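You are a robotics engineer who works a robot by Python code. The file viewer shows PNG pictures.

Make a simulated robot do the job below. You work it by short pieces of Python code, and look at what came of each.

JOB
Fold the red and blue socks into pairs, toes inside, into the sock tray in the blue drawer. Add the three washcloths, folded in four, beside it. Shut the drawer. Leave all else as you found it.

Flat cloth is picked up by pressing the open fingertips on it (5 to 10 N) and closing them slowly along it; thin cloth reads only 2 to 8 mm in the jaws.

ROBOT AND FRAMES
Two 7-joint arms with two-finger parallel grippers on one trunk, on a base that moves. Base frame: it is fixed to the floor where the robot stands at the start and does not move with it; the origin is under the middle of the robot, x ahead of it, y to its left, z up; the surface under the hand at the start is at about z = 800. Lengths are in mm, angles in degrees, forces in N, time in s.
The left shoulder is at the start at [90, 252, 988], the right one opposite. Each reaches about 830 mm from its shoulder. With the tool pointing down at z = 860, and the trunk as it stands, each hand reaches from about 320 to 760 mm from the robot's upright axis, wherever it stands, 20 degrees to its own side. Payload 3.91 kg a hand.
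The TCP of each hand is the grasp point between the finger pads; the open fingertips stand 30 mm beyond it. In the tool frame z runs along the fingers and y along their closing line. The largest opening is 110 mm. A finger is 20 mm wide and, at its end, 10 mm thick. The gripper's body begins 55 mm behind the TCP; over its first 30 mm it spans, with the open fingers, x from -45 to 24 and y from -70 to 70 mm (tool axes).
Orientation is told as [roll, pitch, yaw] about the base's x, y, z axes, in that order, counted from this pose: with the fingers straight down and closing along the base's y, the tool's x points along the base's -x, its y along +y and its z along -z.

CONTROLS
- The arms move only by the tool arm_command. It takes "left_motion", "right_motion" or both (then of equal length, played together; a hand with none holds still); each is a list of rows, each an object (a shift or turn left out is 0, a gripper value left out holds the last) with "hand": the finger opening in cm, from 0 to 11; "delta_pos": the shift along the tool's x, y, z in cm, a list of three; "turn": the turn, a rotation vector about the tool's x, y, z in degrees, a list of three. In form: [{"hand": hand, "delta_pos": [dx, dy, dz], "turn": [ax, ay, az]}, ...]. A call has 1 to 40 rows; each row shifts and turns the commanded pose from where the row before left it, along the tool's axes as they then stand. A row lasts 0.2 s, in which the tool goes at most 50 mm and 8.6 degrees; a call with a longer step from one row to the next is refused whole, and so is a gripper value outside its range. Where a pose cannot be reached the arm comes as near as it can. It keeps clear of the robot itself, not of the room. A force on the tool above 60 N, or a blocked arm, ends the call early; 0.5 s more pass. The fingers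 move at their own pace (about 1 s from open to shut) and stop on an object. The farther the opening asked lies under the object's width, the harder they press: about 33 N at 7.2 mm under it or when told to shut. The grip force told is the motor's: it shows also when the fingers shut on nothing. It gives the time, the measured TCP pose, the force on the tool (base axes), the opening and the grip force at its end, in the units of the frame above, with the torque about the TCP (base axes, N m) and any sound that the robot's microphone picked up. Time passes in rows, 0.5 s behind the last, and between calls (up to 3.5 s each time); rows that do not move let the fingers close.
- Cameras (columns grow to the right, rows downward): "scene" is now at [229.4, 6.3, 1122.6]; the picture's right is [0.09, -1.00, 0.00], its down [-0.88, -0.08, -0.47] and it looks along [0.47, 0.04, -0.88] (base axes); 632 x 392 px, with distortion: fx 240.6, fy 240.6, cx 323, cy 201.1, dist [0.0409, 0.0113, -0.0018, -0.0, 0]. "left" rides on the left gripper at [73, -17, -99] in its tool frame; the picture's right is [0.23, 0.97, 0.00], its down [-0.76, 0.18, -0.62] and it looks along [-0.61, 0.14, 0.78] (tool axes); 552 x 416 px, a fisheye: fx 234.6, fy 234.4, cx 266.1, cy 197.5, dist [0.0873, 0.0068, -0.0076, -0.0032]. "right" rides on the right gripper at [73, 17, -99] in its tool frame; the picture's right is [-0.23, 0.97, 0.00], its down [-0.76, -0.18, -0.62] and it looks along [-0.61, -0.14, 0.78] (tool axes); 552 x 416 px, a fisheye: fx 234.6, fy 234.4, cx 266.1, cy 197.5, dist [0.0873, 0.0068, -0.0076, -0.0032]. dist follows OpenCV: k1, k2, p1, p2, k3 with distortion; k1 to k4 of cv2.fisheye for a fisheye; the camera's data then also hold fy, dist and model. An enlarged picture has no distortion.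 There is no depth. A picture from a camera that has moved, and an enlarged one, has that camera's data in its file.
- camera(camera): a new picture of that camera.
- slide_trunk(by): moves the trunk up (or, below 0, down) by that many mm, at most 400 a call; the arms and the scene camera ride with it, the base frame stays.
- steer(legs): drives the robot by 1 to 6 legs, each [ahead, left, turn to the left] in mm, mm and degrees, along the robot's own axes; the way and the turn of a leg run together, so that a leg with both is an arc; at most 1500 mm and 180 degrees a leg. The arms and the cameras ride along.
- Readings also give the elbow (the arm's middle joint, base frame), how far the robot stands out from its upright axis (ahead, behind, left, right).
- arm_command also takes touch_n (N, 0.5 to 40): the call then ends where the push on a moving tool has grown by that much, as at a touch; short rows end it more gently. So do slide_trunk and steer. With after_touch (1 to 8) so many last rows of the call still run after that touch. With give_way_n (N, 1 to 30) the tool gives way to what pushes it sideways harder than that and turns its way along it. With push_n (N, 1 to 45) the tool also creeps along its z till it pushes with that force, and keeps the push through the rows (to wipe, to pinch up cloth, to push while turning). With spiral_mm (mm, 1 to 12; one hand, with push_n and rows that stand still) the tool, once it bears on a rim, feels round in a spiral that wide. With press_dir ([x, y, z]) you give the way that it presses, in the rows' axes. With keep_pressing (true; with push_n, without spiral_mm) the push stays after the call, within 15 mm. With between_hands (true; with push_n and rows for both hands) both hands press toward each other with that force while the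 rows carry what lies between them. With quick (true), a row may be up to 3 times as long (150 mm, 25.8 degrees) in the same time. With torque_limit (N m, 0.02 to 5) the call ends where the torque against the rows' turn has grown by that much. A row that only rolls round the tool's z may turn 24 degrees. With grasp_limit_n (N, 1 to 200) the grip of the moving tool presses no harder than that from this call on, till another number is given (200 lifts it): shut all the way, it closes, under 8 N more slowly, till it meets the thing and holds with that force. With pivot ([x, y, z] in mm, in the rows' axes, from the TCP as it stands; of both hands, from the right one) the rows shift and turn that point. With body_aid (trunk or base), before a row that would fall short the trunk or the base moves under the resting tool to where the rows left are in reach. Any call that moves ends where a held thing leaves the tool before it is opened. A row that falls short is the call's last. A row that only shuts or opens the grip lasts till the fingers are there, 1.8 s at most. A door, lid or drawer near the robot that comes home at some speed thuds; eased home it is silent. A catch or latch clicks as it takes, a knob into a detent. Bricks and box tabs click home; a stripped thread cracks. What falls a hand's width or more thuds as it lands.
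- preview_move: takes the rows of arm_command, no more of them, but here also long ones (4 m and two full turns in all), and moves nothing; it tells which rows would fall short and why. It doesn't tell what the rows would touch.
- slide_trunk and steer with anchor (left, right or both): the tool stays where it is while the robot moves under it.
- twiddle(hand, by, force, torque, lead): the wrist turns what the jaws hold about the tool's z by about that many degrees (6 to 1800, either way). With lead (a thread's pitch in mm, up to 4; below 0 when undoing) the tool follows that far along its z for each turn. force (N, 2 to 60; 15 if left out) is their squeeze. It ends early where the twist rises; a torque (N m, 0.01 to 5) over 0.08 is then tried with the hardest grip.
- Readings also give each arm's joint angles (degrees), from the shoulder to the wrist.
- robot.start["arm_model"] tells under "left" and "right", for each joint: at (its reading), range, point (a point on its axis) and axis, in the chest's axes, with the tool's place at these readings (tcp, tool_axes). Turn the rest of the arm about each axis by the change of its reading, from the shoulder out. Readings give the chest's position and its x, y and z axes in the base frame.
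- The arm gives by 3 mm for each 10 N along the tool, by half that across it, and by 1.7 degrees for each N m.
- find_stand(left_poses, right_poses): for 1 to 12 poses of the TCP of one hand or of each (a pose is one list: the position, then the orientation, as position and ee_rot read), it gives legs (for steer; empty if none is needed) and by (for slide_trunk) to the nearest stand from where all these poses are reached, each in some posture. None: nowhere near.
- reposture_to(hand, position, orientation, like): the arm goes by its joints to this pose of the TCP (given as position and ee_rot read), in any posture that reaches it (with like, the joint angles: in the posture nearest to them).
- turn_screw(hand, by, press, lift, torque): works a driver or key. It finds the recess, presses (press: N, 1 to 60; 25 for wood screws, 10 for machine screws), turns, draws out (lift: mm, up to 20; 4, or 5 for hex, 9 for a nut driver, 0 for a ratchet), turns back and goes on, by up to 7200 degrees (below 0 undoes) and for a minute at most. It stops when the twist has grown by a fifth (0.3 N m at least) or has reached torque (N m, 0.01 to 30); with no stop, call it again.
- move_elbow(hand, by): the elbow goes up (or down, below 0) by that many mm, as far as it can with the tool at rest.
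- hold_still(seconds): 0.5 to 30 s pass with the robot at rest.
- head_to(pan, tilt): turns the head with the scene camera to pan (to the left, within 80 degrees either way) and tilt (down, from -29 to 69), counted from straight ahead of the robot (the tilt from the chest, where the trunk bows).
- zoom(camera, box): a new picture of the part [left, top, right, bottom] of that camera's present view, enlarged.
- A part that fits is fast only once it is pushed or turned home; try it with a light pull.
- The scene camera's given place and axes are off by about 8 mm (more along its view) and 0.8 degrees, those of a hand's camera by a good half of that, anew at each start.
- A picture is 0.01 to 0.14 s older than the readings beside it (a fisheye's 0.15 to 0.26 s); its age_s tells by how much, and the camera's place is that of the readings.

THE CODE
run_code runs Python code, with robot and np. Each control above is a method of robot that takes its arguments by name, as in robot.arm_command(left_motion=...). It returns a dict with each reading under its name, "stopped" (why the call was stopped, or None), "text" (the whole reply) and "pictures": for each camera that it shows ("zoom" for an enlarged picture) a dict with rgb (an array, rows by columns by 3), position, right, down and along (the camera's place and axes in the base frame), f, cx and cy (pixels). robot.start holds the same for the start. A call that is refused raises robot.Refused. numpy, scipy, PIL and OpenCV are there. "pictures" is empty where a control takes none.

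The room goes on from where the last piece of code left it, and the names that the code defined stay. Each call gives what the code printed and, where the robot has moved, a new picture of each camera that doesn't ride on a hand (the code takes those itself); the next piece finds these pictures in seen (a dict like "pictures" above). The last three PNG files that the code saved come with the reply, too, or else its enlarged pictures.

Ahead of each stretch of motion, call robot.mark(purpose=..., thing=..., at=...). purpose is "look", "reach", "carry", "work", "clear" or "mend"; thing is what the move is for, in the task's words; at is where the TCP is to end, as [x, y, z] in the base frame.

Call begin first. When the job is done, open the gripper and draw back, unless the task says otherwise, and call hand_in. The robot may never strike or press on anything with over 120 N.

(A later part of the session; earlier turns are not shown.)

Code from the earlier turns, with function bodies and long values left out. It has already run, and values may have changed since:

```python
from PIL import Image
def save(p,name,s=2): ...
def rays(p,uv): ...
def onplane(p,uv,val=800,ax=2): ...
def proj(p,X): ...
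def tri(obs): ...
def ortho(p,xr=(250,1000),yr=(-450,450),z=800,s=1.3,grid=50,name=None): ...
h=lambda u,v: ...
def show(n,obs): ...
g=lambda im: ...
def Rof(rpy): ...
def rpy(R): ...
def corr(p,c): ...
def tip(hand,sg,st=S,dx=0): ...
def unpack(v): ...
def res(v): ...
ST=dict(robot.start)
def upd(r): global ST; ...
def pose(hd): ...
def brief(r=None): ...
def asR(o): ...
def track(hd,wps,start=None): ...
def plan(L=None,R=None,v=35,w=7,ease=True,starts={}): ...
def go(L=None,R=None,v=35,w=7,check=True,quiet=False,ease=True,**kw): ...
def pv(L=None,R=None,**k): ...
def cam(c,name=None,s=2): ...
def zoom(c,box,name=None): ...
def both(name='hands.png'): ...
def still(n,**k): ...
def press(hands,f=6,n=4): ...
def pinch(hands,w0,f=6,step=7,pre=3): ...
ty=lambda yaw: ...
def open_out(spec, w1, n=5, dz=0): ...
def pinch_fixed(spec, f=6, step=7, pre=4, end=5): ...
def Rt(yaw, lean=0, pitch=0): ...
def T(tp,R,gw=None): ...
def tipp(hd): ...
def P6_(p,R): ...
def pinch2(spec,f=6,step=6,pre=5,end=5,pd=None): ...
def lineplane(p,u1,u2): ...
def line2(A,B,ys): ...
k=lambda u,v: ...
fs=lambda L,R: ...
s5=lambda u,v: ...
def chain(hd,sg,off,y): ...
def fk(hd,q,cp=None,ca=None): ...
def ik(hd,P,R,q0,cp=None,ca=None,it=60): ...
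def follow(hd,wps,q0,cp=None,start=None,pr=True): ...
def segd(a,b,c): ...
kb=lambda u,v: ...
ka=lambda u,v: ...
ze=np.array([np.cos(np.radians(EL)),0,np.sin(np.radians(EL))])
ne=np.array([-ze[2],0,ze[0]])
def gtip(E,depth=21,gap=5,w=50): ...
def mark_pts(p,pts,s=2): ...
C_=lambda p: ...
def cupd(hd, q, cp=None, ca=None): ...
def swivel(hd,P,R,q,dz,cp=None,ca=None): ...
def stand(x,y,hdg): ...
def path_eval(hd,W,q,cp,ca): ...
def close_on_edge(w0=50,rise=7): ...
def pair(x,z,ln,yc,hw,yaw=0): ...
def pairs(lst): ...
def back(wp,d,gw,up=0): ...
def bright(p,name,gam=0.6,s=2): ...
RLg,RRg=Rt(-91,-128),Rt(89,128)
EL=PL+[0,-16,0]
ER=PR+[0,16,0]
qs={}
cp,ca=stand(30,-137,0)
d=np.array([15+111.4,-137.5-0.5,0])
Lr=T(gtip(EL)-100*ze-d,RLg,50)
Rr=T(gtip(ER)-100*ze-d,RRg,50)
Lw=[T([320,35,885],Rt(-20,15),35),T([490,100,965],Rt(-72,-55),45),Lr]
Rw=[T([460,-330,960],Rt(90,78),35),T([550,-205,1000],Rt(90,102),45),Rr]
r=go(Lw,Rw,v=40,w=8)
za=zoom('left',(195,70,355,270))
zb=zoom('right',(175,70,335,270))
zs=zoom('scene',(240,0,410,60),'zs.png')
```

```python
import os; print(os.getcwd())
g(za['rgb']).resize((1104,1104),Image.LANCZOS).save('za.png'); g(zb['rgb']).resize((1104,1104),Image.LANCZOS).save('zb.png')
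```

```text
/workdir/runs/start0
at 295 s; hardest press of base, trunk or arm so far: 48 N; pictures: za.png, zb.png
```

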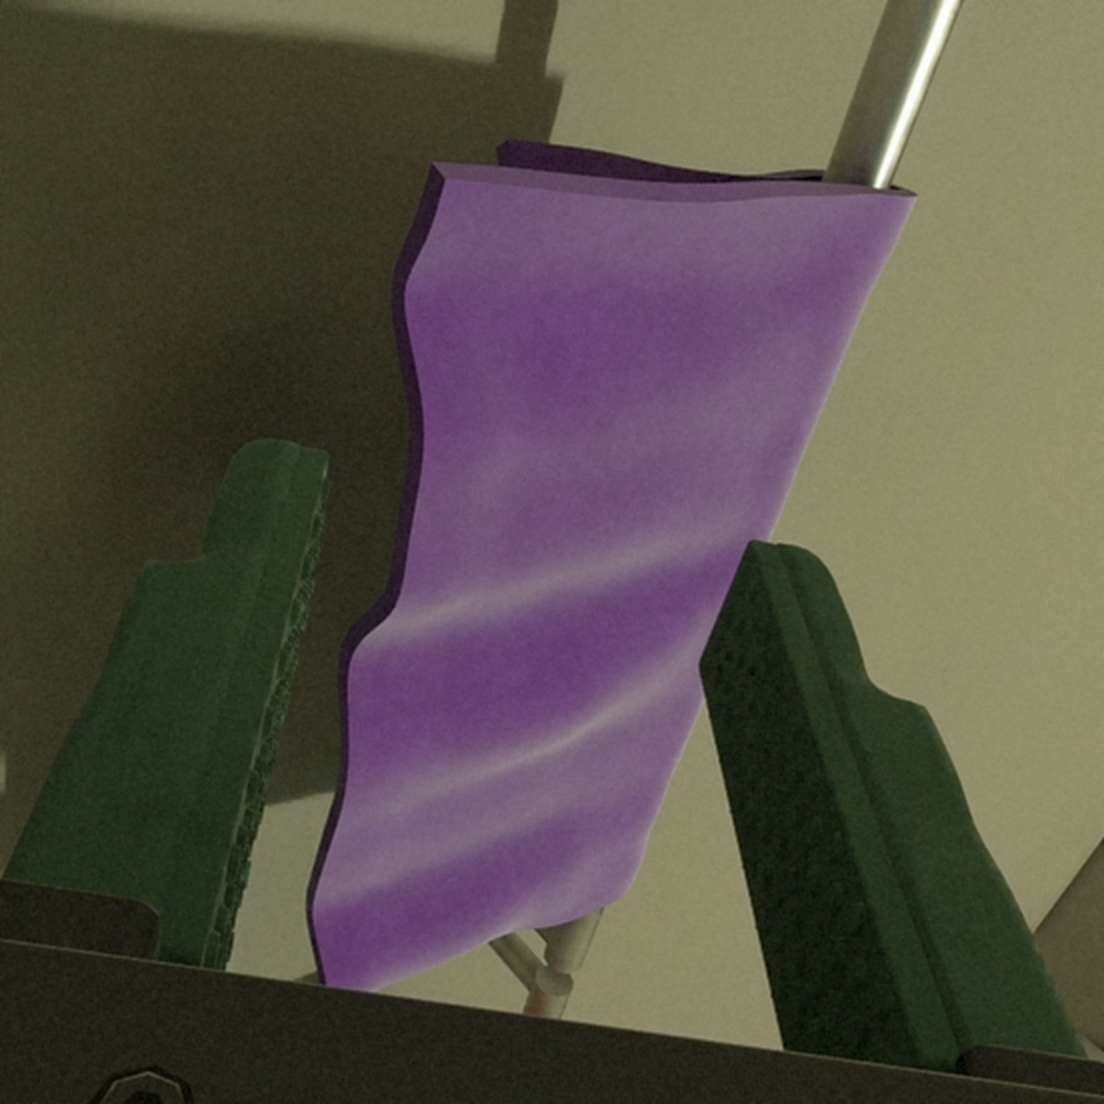

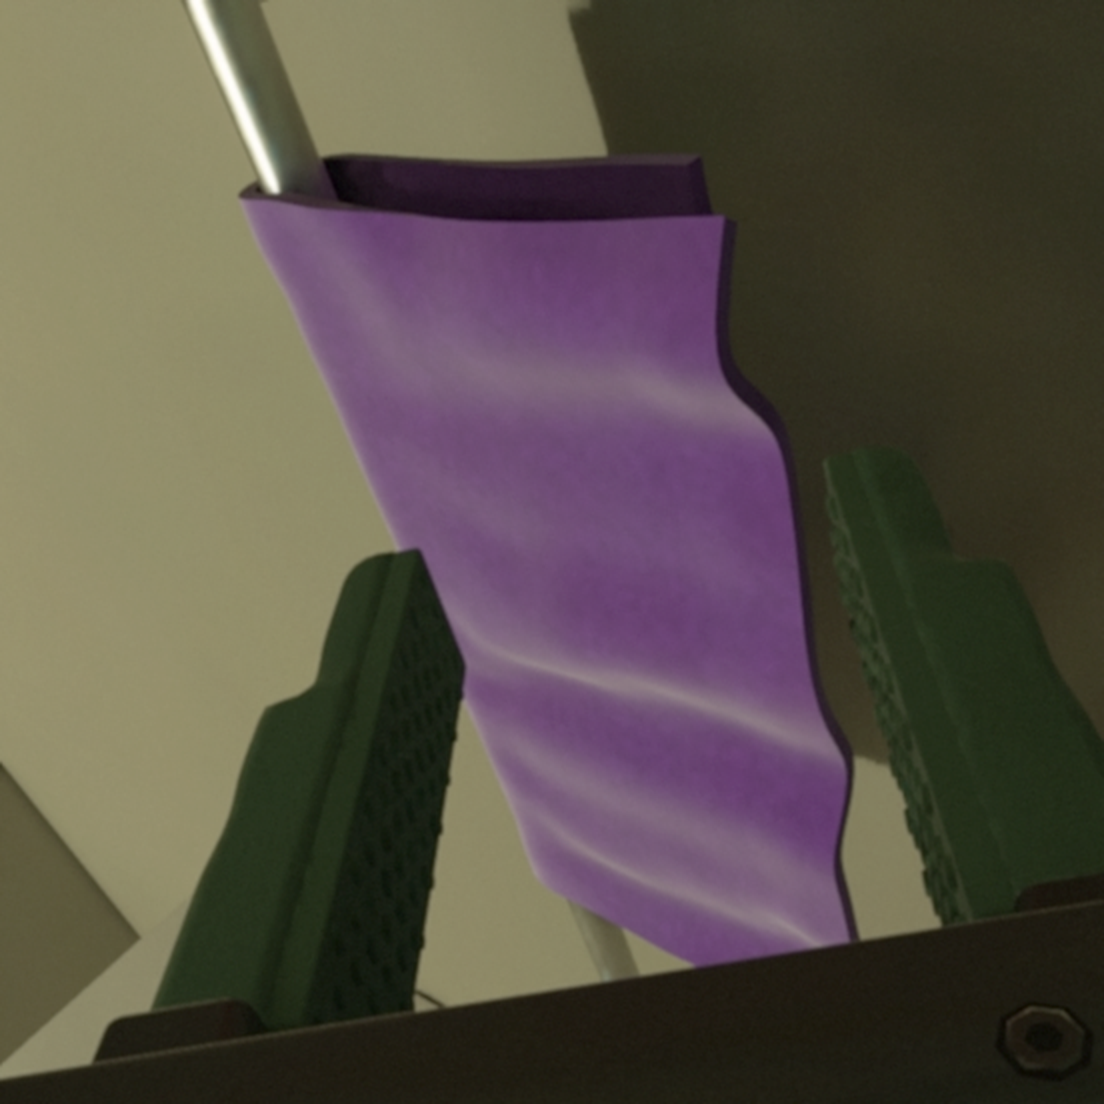

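```python
PL2,e1=tri([(zs,h(159,203)),(za,h(443,179))]); PR2,e2=tri([(zs,h(1049,175)),(zb,h(724,216))])
print(PL2,e1,PR2,e2)
print('on y planes',onplane(za,[h(443,179)],PL2[1],1),onplane(zb,[h(724,216)],PR2[1],1))
print('back flaps',onplane(za,[h(508,146)],PL2[1],1),onplane(zb,[h(692,160)],PR2[1],1))
print('rail top',onplane(za,[h(915,195)],PL2[1],1),onplane(zb,[h(242,195)],PR2[1],1))
# hem points near the grasp
for y in(PL2[1]-8,PL2[1]-16,PL2[1]-26):
    print([ (onplane(za,[h(*uv)],y,1)[0]).round() for uv in[(436,215),(420,250),(406,290)]])
print('hem z by scene', onplane(zs,[h(200,196),h(240,188),h(980,180),h(1010,178)],860,0))
```

```text
[ 855.9  -16.  1091.2] [5.457300341681337, 8.661755410161769] [ 856.4 -256.9 1098.5] [2.4717026590965463, 3.6569489288603236]
on y planes [[ 862.1  -16.  1097.9]] [[ 859.2 -256.9 1101.3]]
back flaps [[ 880.3  -16.  1126.5]] [[ 891.6 -256.9 1131.1]]
rail top [[ 858.   -16.  1231.4]] [[ 882.7 -256.9 1277.1]]
[array([ 868.,  -24., 1103.]), array([ 853.,  -24., 1089.]), array([ 839.,  -24., 1076.])]
[array([ 890.,  -32., 1120.]), array([ 873.,  -32., 1105.]), array([ 857.,  -32., 1090.])]
[array([ 916.,  -42., 1142.]), array([ 897.,  -42., 1124.]), array([ 879.,  -42., 1108.])]
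hem z by scene [[ 860.   -28.7 1091.1]
 [ 860.   -39.7 1093. ]
 [ 860.  -238.2 1096.2]
 [ 860.  -246.2 1096.7]]
at 295 s; hardest press of base, trunk or arm so far: 48 N; pictures: none, as the robot has not moved
```

```python
EL=np.array([857,-33,1091.5]); ER=np.array([858.5,-240,1099.5])
robot.mark(purpose='reach',thing='purple washcloth',at=T(gtip(EL),RLg)[0].round().tolist())
r=go([T(gtip(EL)-40*ze,RLg,50),T(gtip(EL),RLg,50)],[T(gtip(ER)-40*ze,RRg,50),T(gtip(ER),RRg,50)],v=[22,12],quiet=True)
za=zoom('left',(195,70,355,270),'za.png'); zb=zoom('right',(175,70,335,270),'zb.png'); brief()
```

```text
t 297.6 stopped: None base [15.7, -140.9, -0.0] chest [89.2, -137.4, 999.2]
  left [836.5, -33.3, 1101.4] [128.0, -0.1, -91.0] F [-0.3, -0.1, -0.2] w 49.5 gf 0.1 elb [434.0, 134.0, 1048.1] q [140, 8, -122, 53, -28, -63, 49]
  right [838.9, -239.8, 1109.3] [-127.9, -0.3, 89.0] F [-0.2, 0.1, -0.8] w 50.2 gf 0.0 elb [438.1, -416.1, 976.9] q [124, 10, -83, 51, -53, -52, 32]
  >> left joints allow a turn about the tool's z of: [230.0, -140.0]
  >> right joints allow a turn about the tool's z of: [150.0, -230.0]
  >> hardest press of base, trunk or arm so far: 48 N
  >> stops so far: 1
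at 298 s; hardest press of base, trunk or arm so far: 48 N; pictures: scene, za.png, zb.png
```

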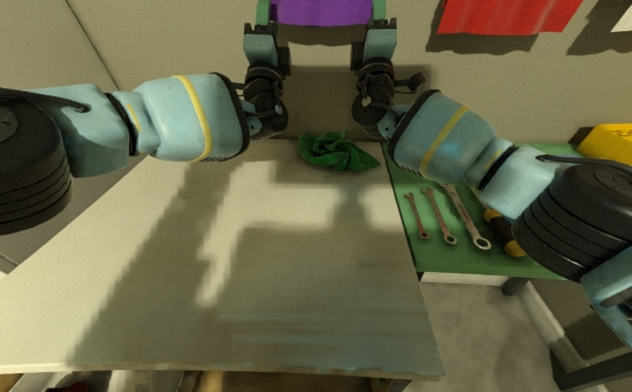

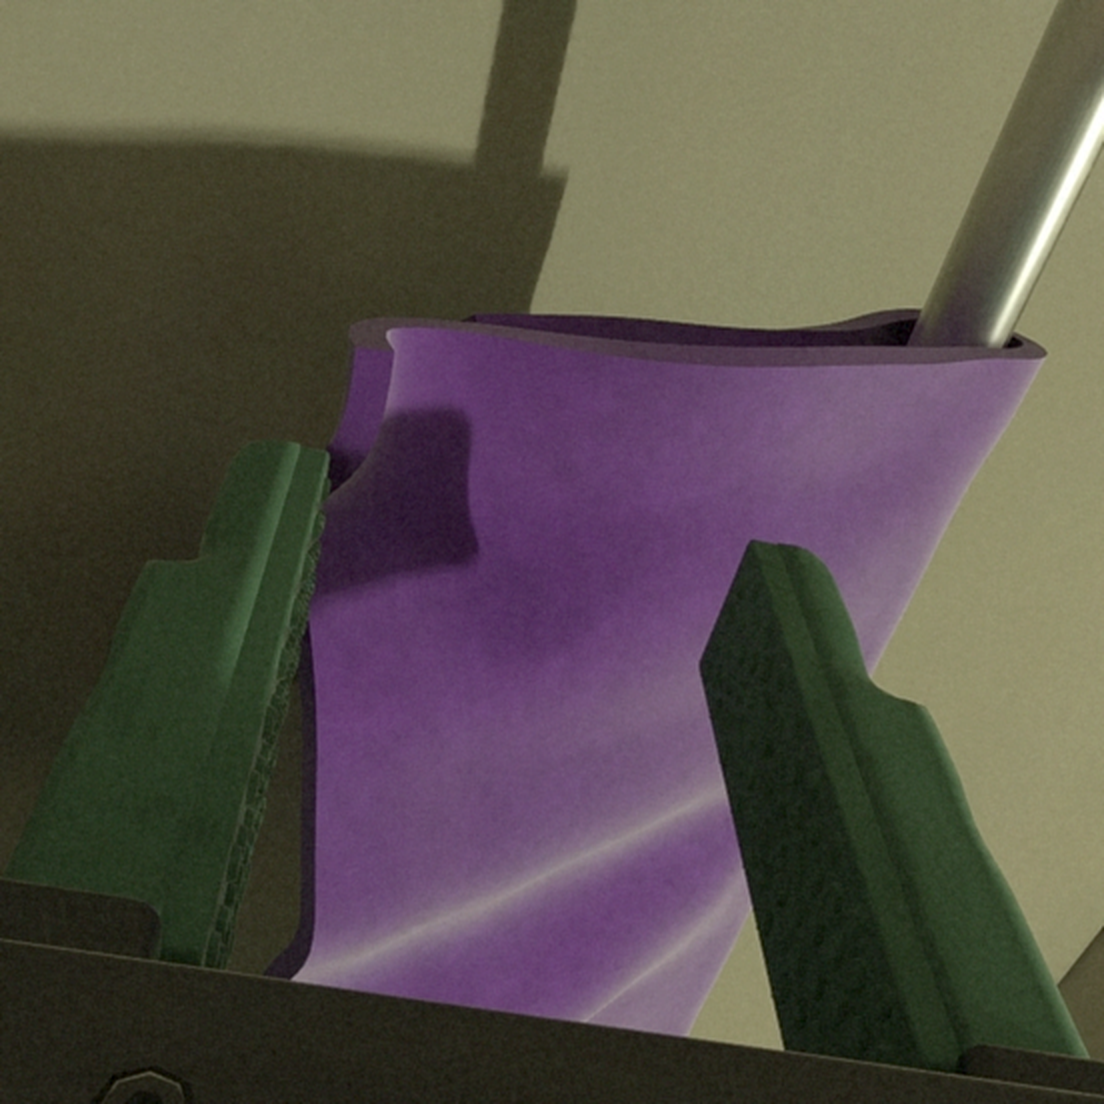

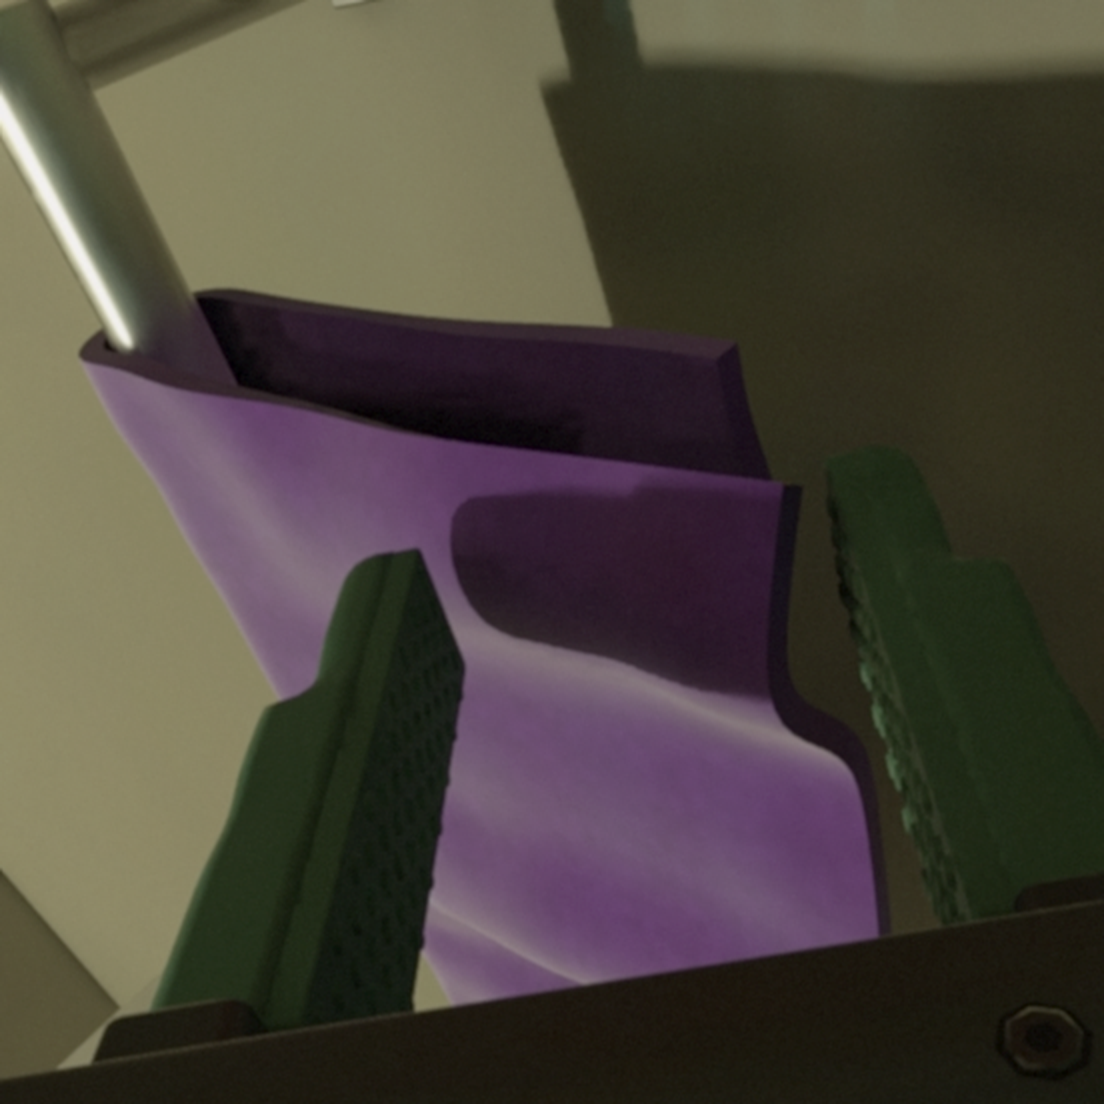

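```python
z1=zoom('left',(215,115,285,195)); bright(z1,'za.png',0.7); z2=zoom('scene',(235,0,315,50)); bright(z2,'zs.png',0.7)
pl,Rl=pose('left'); tp=pl+30*Rl[:,2]
for s in(-1,1): print([ (proj(z1,tp+s*24.75*Rl[:,1]+dx*Rl[:,0])[0]*2).round() for dx in(-10,10)])
print(Rl[:,1])
```

```text
[array([240., 791.]), array([292., 400.])]
[array([1256.,  971.]), array([1393.,  615.])]
[-0.6  0.   0.8]
at 298 s; hardest press of base, trunk or arm so far: 48 N; pictures: za.png, zs.png
```

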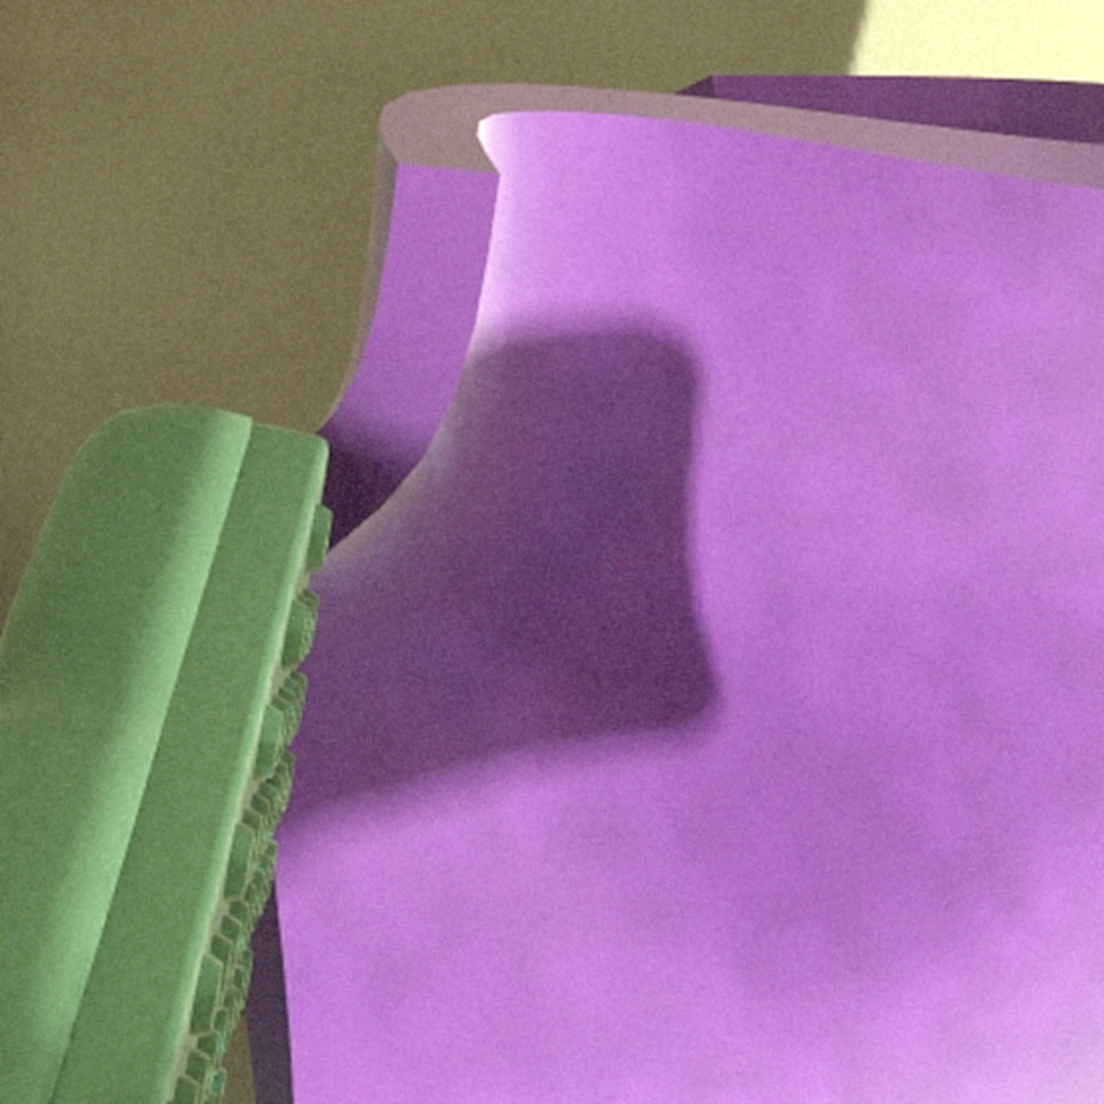

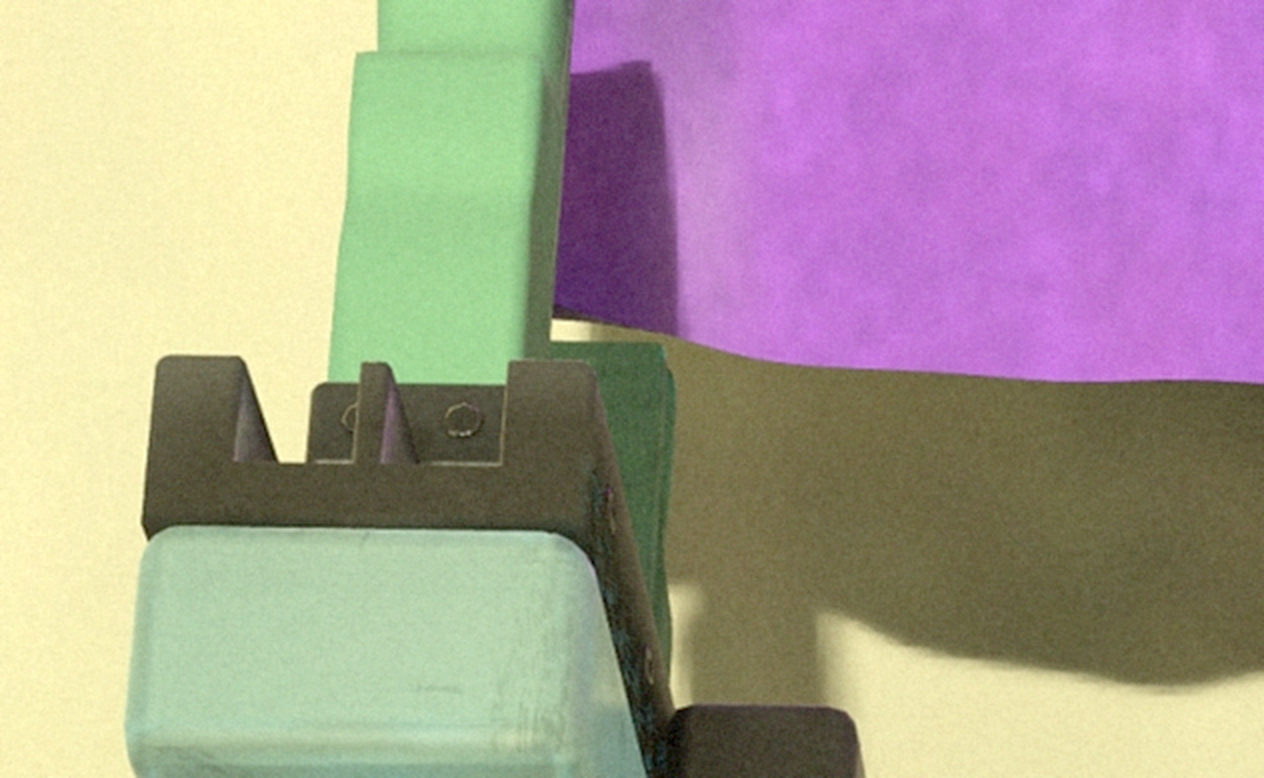

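```python
robot.mark(purpose='mend',thing='purple washcloth',at=T(gtip(EL)-10*ne,RLg)[0].round().tolist())
go(L=[T(gtip(EL)-10*ne-1*ze,RLg,50)],v=6,quiet=True)
za=zoom('left',(195,70,355,270),'za.png'); z2=zoom('scene',(235,0,315,50)); bright(z2,'zs.png',0.7)
```

```text
at 299 s; hardest press of base, trunk or arm so far: 48 N; pictures: scene, za.png, zs.png
```

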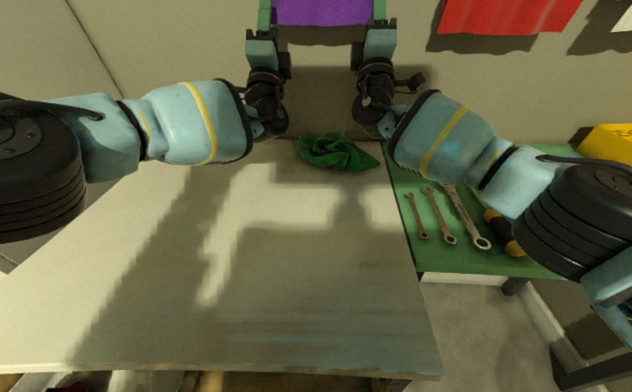

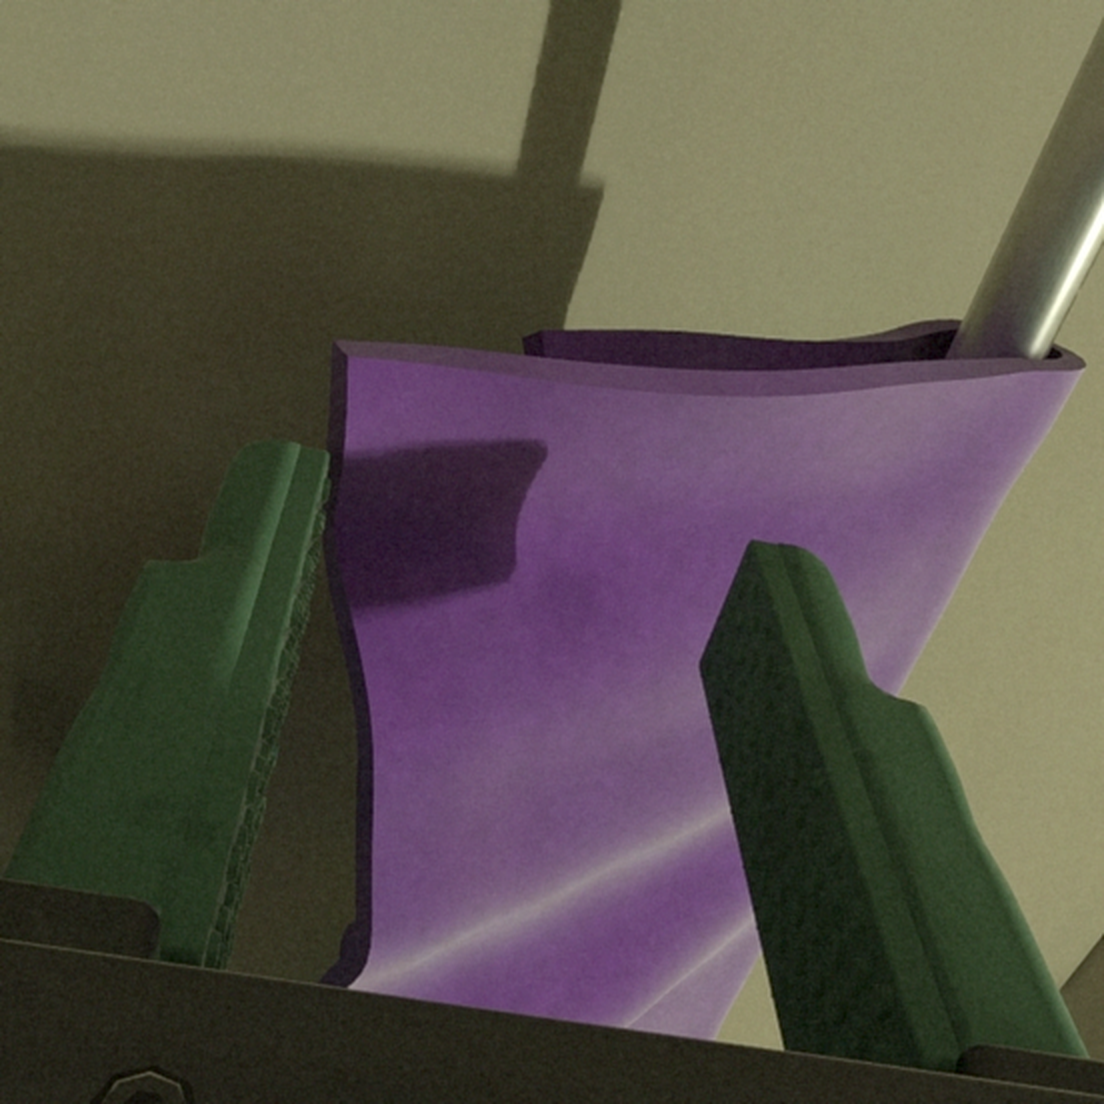

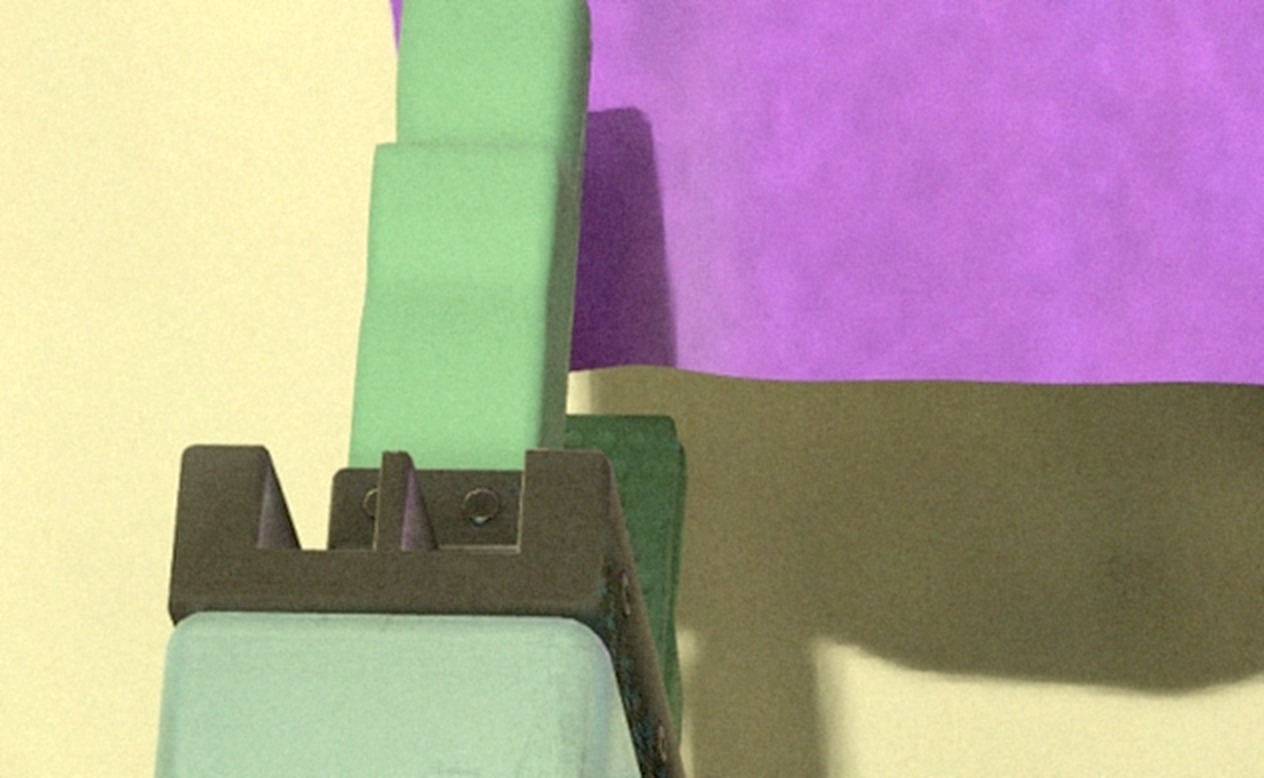

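```python
def intool(hd,X):
    p,R=pose(hd); return ((np.array(X)-(p+30*R[:,2]))@R).round(1)
zb=zoom('right',(175,70,335,270),'zb.png'); z3=zoom('scene',(330,0,410,50)); bright(z3,'zs2.png',0.7)
for y in(-13,-16,-19): X=onplane(za,[h(345,352)],y,1)[0]; print('L corner',X.round(),intool('left',X))
for y in(-254,-257,-260): X=onplane(zb,[h(782,484)],y,1)[0]; print('R corner',X.round(),intool('right',X))
hemA=[(345,352),(344,400),(342,450),(340,500),(341,550),(352,600),(364,660),(371,720),(373,800)]
from scipy.interpolate import interp1d
f=interp1d([p[1] for p in hemA],[p[0] for p in hemA])
for uv in[(580,370),(640,366),(700,372),(780,379)]:
    best=min(((tri([(z2,h(*uv)),(za,h(float(f(v)),v))]),v) for v in range(352,800,6)),key=lambda t:sum(t[0][1]))
    print(uv,best[0][0].round(),np.round(best[0][1],1),best[1],intool('left',best[0][0]))
```

```text
L corner [ 881.  -13. 1093.] [ 20.7 -22.8  -0.1]
L corner [ 887.  -16. 1097.] [ 17.8 -23.1   7.1]
L corner [ 893.  -19. 1101.] [ 14.8 -23.4  14.2]
R corner [ 864. -254. 1105.] [ 13.6  19.3 -12.5]
R corner [ 860. -257. 1101.] [ 16.7  19.1 -18.3]
R corner [ 855. -260. 1098.] [ 19.8  18.9 -24. ]
(580, 370) [ 875.  -37. 1093.] [0.4 0.3] 574 [ -3.7 -18.9  -4.8]
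(640, 366) [ 871.  -46. 1094.] [0.3 0.3] 646 [-12.1 -15.9  -7. ]
(700, 372) [ 866.  -54. 1094.] [0.2 0.1] 724 [-20.5 -13.1 -10.8]
(780, 379) [ 863.  -64. 1094.] [1.8 1.5] 796 [-30.7 -11.5 -12.8]
at 299 s; hardest press of base, trunk or arm so far: 48 N; pictures: zb.png, zs2.png
```

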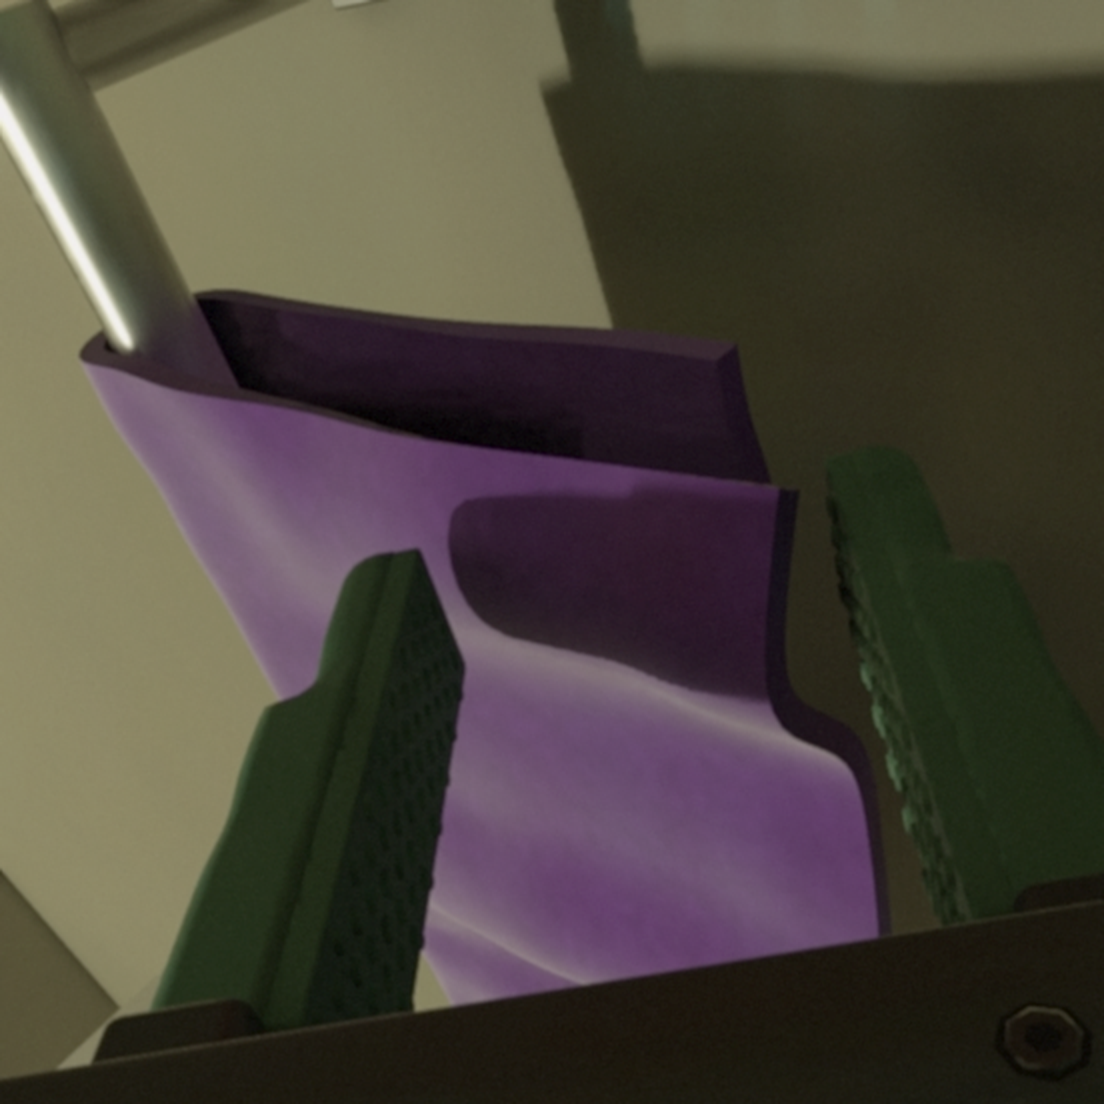

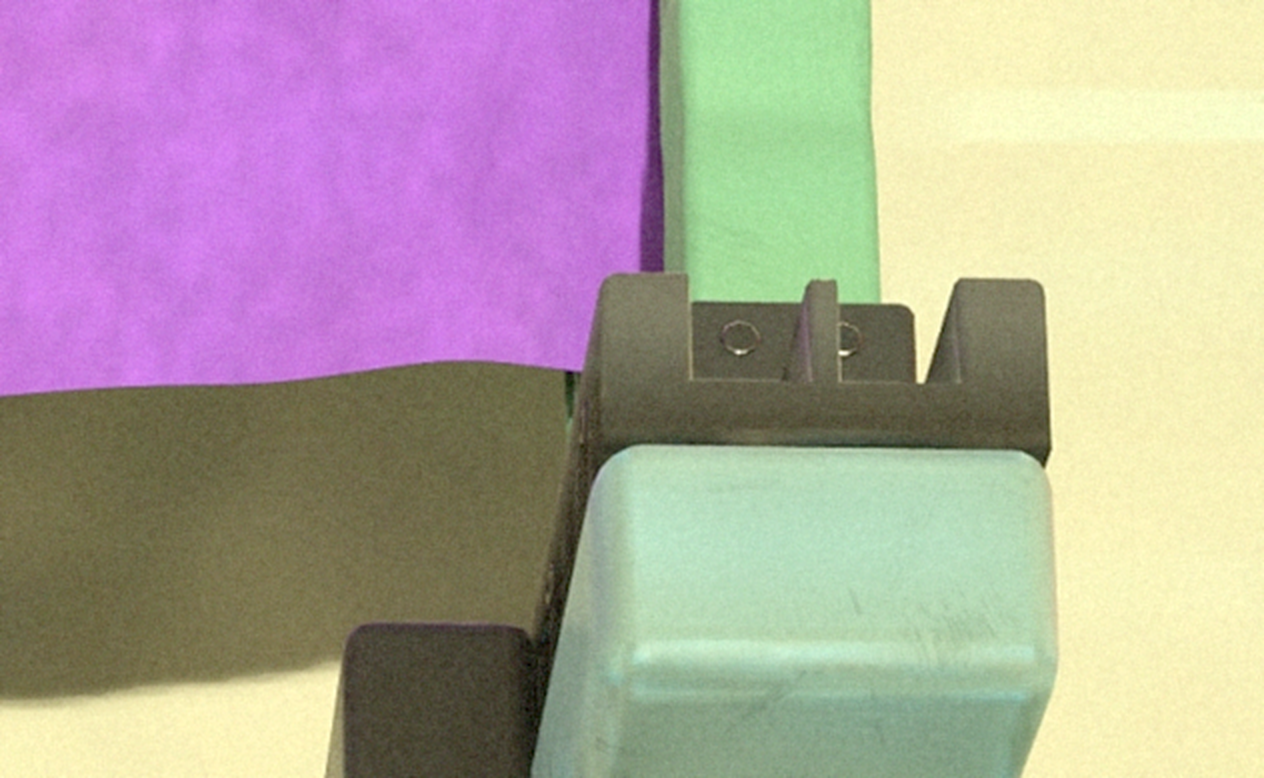

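```python
go(L=[T(gtip(EL)-10*ne-1*ze+np.array([-2,0,-9]),RLg,50)],v=5,quiet=True)
za=zoom('left',(195,70,355,270),'za.png'); z2=zoom('scene',(235,0,315,50)); bright(z2,'zs.png',0.7)
```

```text
at 301 s; hardest press of base, trunk or arm so far: 48 N; pictures: scene, za.png, zs.png
```

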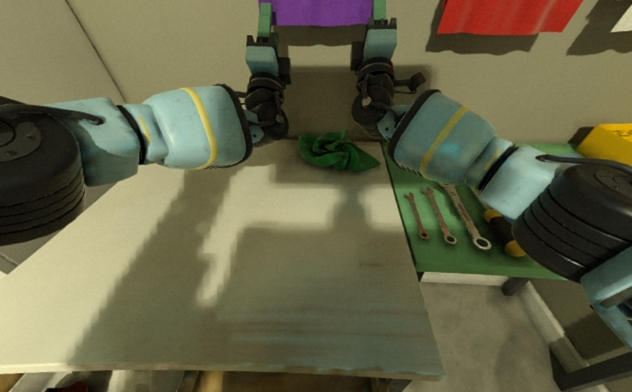

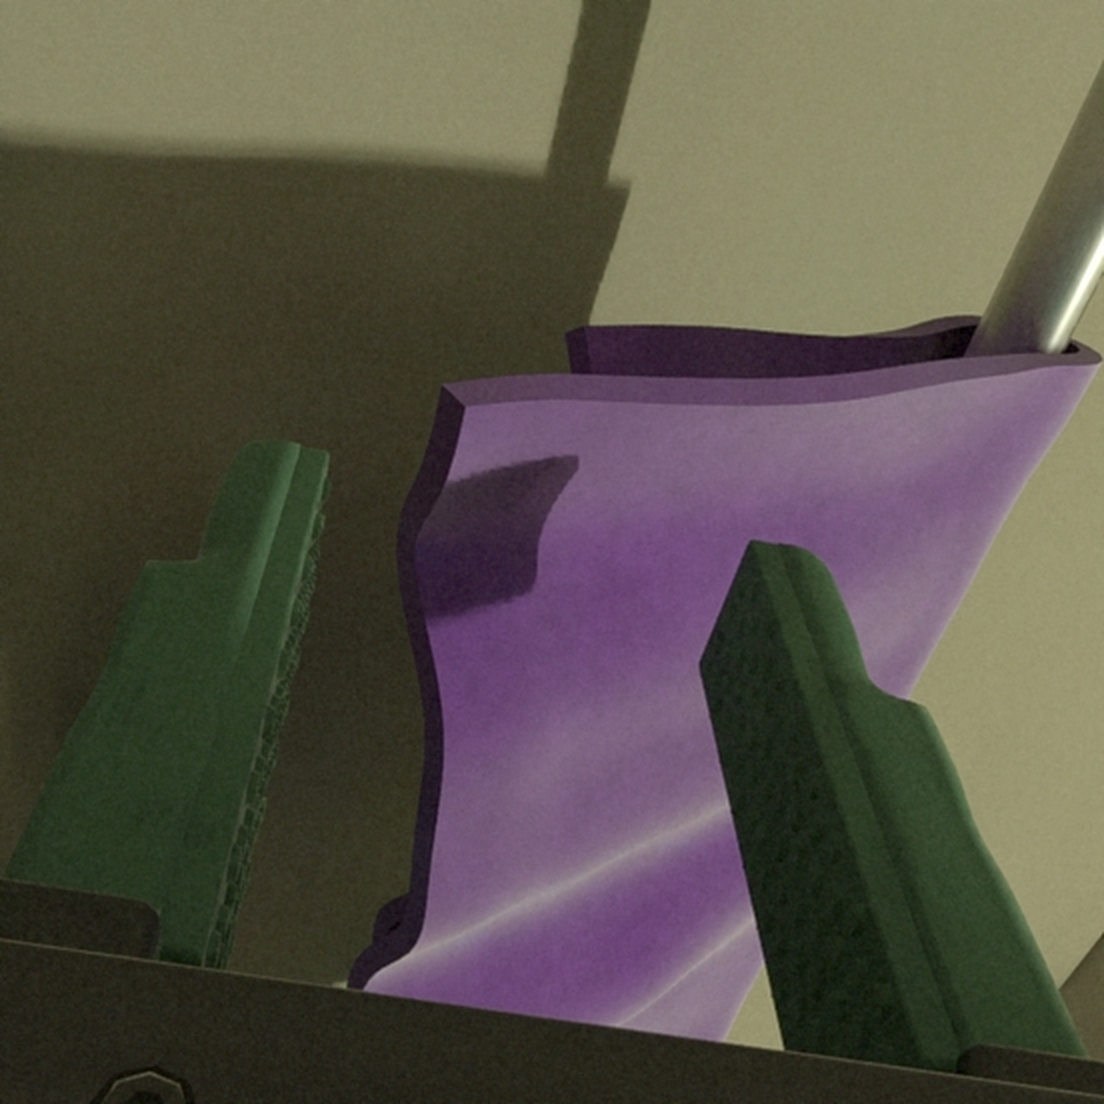

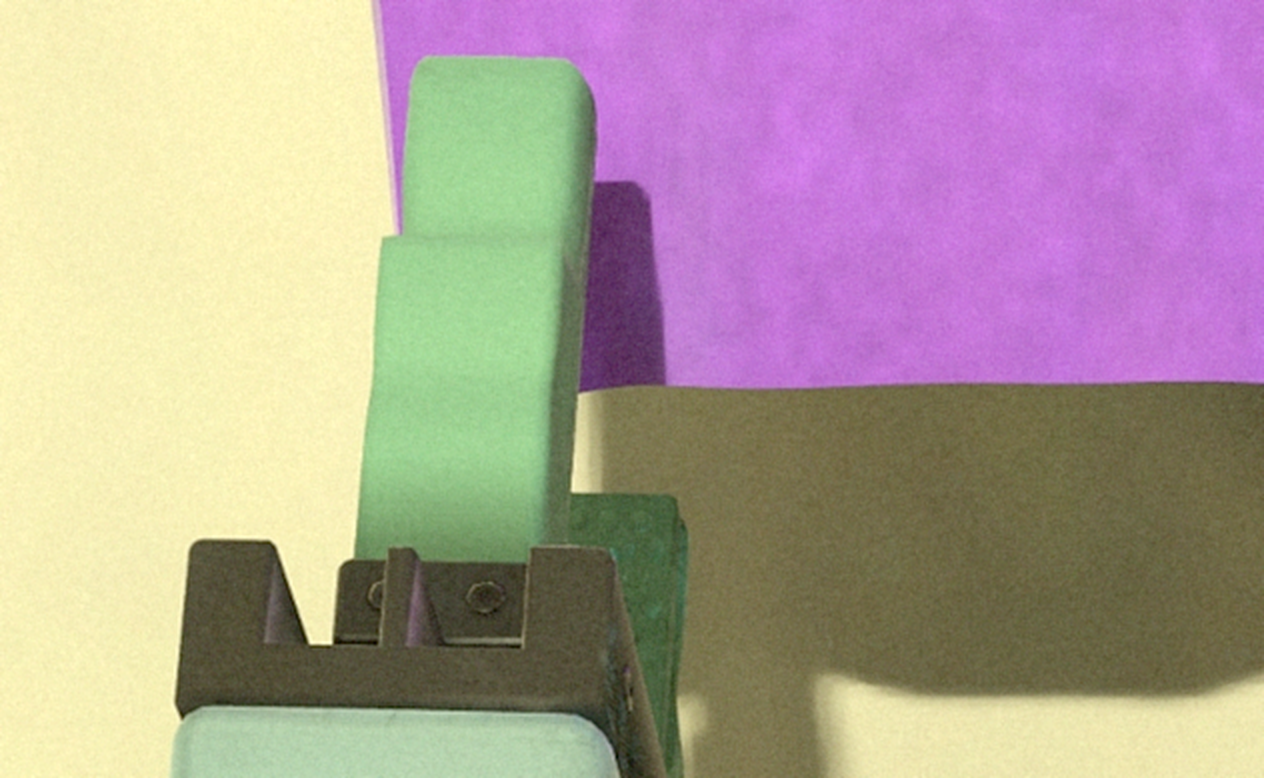

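```python
hemA=[(464,406),(450,460),(432,505),(417,545),(420,600),(432,650),(442,720),(440,800)]
f=interp1d([p[1] for p in hemA],[p[0] for p in hemA])
for uv in[(585,391),(640,386),(700,388),(780,388)]:
    best=min(((tri([(z2,h(*uv)),(za,h(float(f(v)),v))]),v) for v in range(406,800,4)),key=lambda t:sum(t[0][1]))
    print(uv,best[0][0].round(),np.round(best[0][1],1),best[1],intool('left',best[0][0]))
for y in(-13,-16,-19): X=onplane(za,[h(464,406)],y,1)[0]; print('L corner',X.round(),intool('left',X))
print(tipp('left'),tipp('right'))
```

```text
(585, 391) [ 866.  -39. 1092.] [0.2 0.3] 610 [-6.2 -9.5 -6.2]
(640, 386) [ 862.  -47. 1093.] [0.1 0.1] 678 [-13.9  -6.3  -8.5]
(700, 388) [ 858.  -55. 1093.] [0.4 0.3] 746 [-22.1  -3.9 -11.1]
(780, 388) [ 858.  -64. 1094.] [3.6 3. ] 798 [-31.7  -2.9 -11. ]
L corner [ 866.  -13. 1092.] [19.8 -9.6 -6.2]
L corner [ 871.  -16. 1097.] [16.9 -9.1  0.5]
L corner [ 876.  -19. 1101.] [14.1 -8.6  7.2]
[ 864.9  -32.9 1103.6] [ 862.6 -240.4 1127.7]
at 301 s; hardest press of base, trunk or arm so far: 48 N; pictures: none, as the robot has not moved
```

```python
EL=np.array([866,-33,1092.])
robot.mark(purpose='reach',thing='purple washcloth',at=T(gtip(EL),RLg)[0].round().tolist())
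go(L=[T([873,-33,1106],RLg,50),T(gtip(EL,20,6),RLg,50)],v=8,quiet=True)
close_on_edge(); brief()
za=zoom('left',(195,70,355,270),'za.png'); zb=zoom('right',(175,70,335,270),'zb.png')
```

```text
t 304.0 stopped: None base [15.7, -140.9, -0.0] chest [89.2, -137.3, 999.2]
  left [856.1, -32.6, 1087.9] [127.9, -0.3, -91.1] F [-0.5, -0.4, 0.0] w 3.5 gf 9.8 elb [438.0, 111.8, 1024.9] q [136, 4, -121, 43, -32, -59, 53]
  right [848.9, -240.4, 1096.8] [-128.0, 0.0, 89.0] F [-0.3, 0.2, -0.5] w 3.3 gf 14.5 elb [437.8, -403.0, 973.1] q [124, 7, -84, 46, -56, -51, 36]
  >> left_mean force: [-0.45, -0.34, 0.06]
  >> right_mean force: [-0.34, 0.16, -0.49]
  >> left joints allow a turn about the tool's z of: [230.0, -130.0]
  >> right joints allow a turn about the tool's z of: [140.0, -230.0]
  >> hardest press of base, trunk or arm so far: 48 N
  >> stops so far: 1
at 304 s; hardest press of base, trunk or arm so far: 48 N; pictures: scene, za.png, zb.png
```

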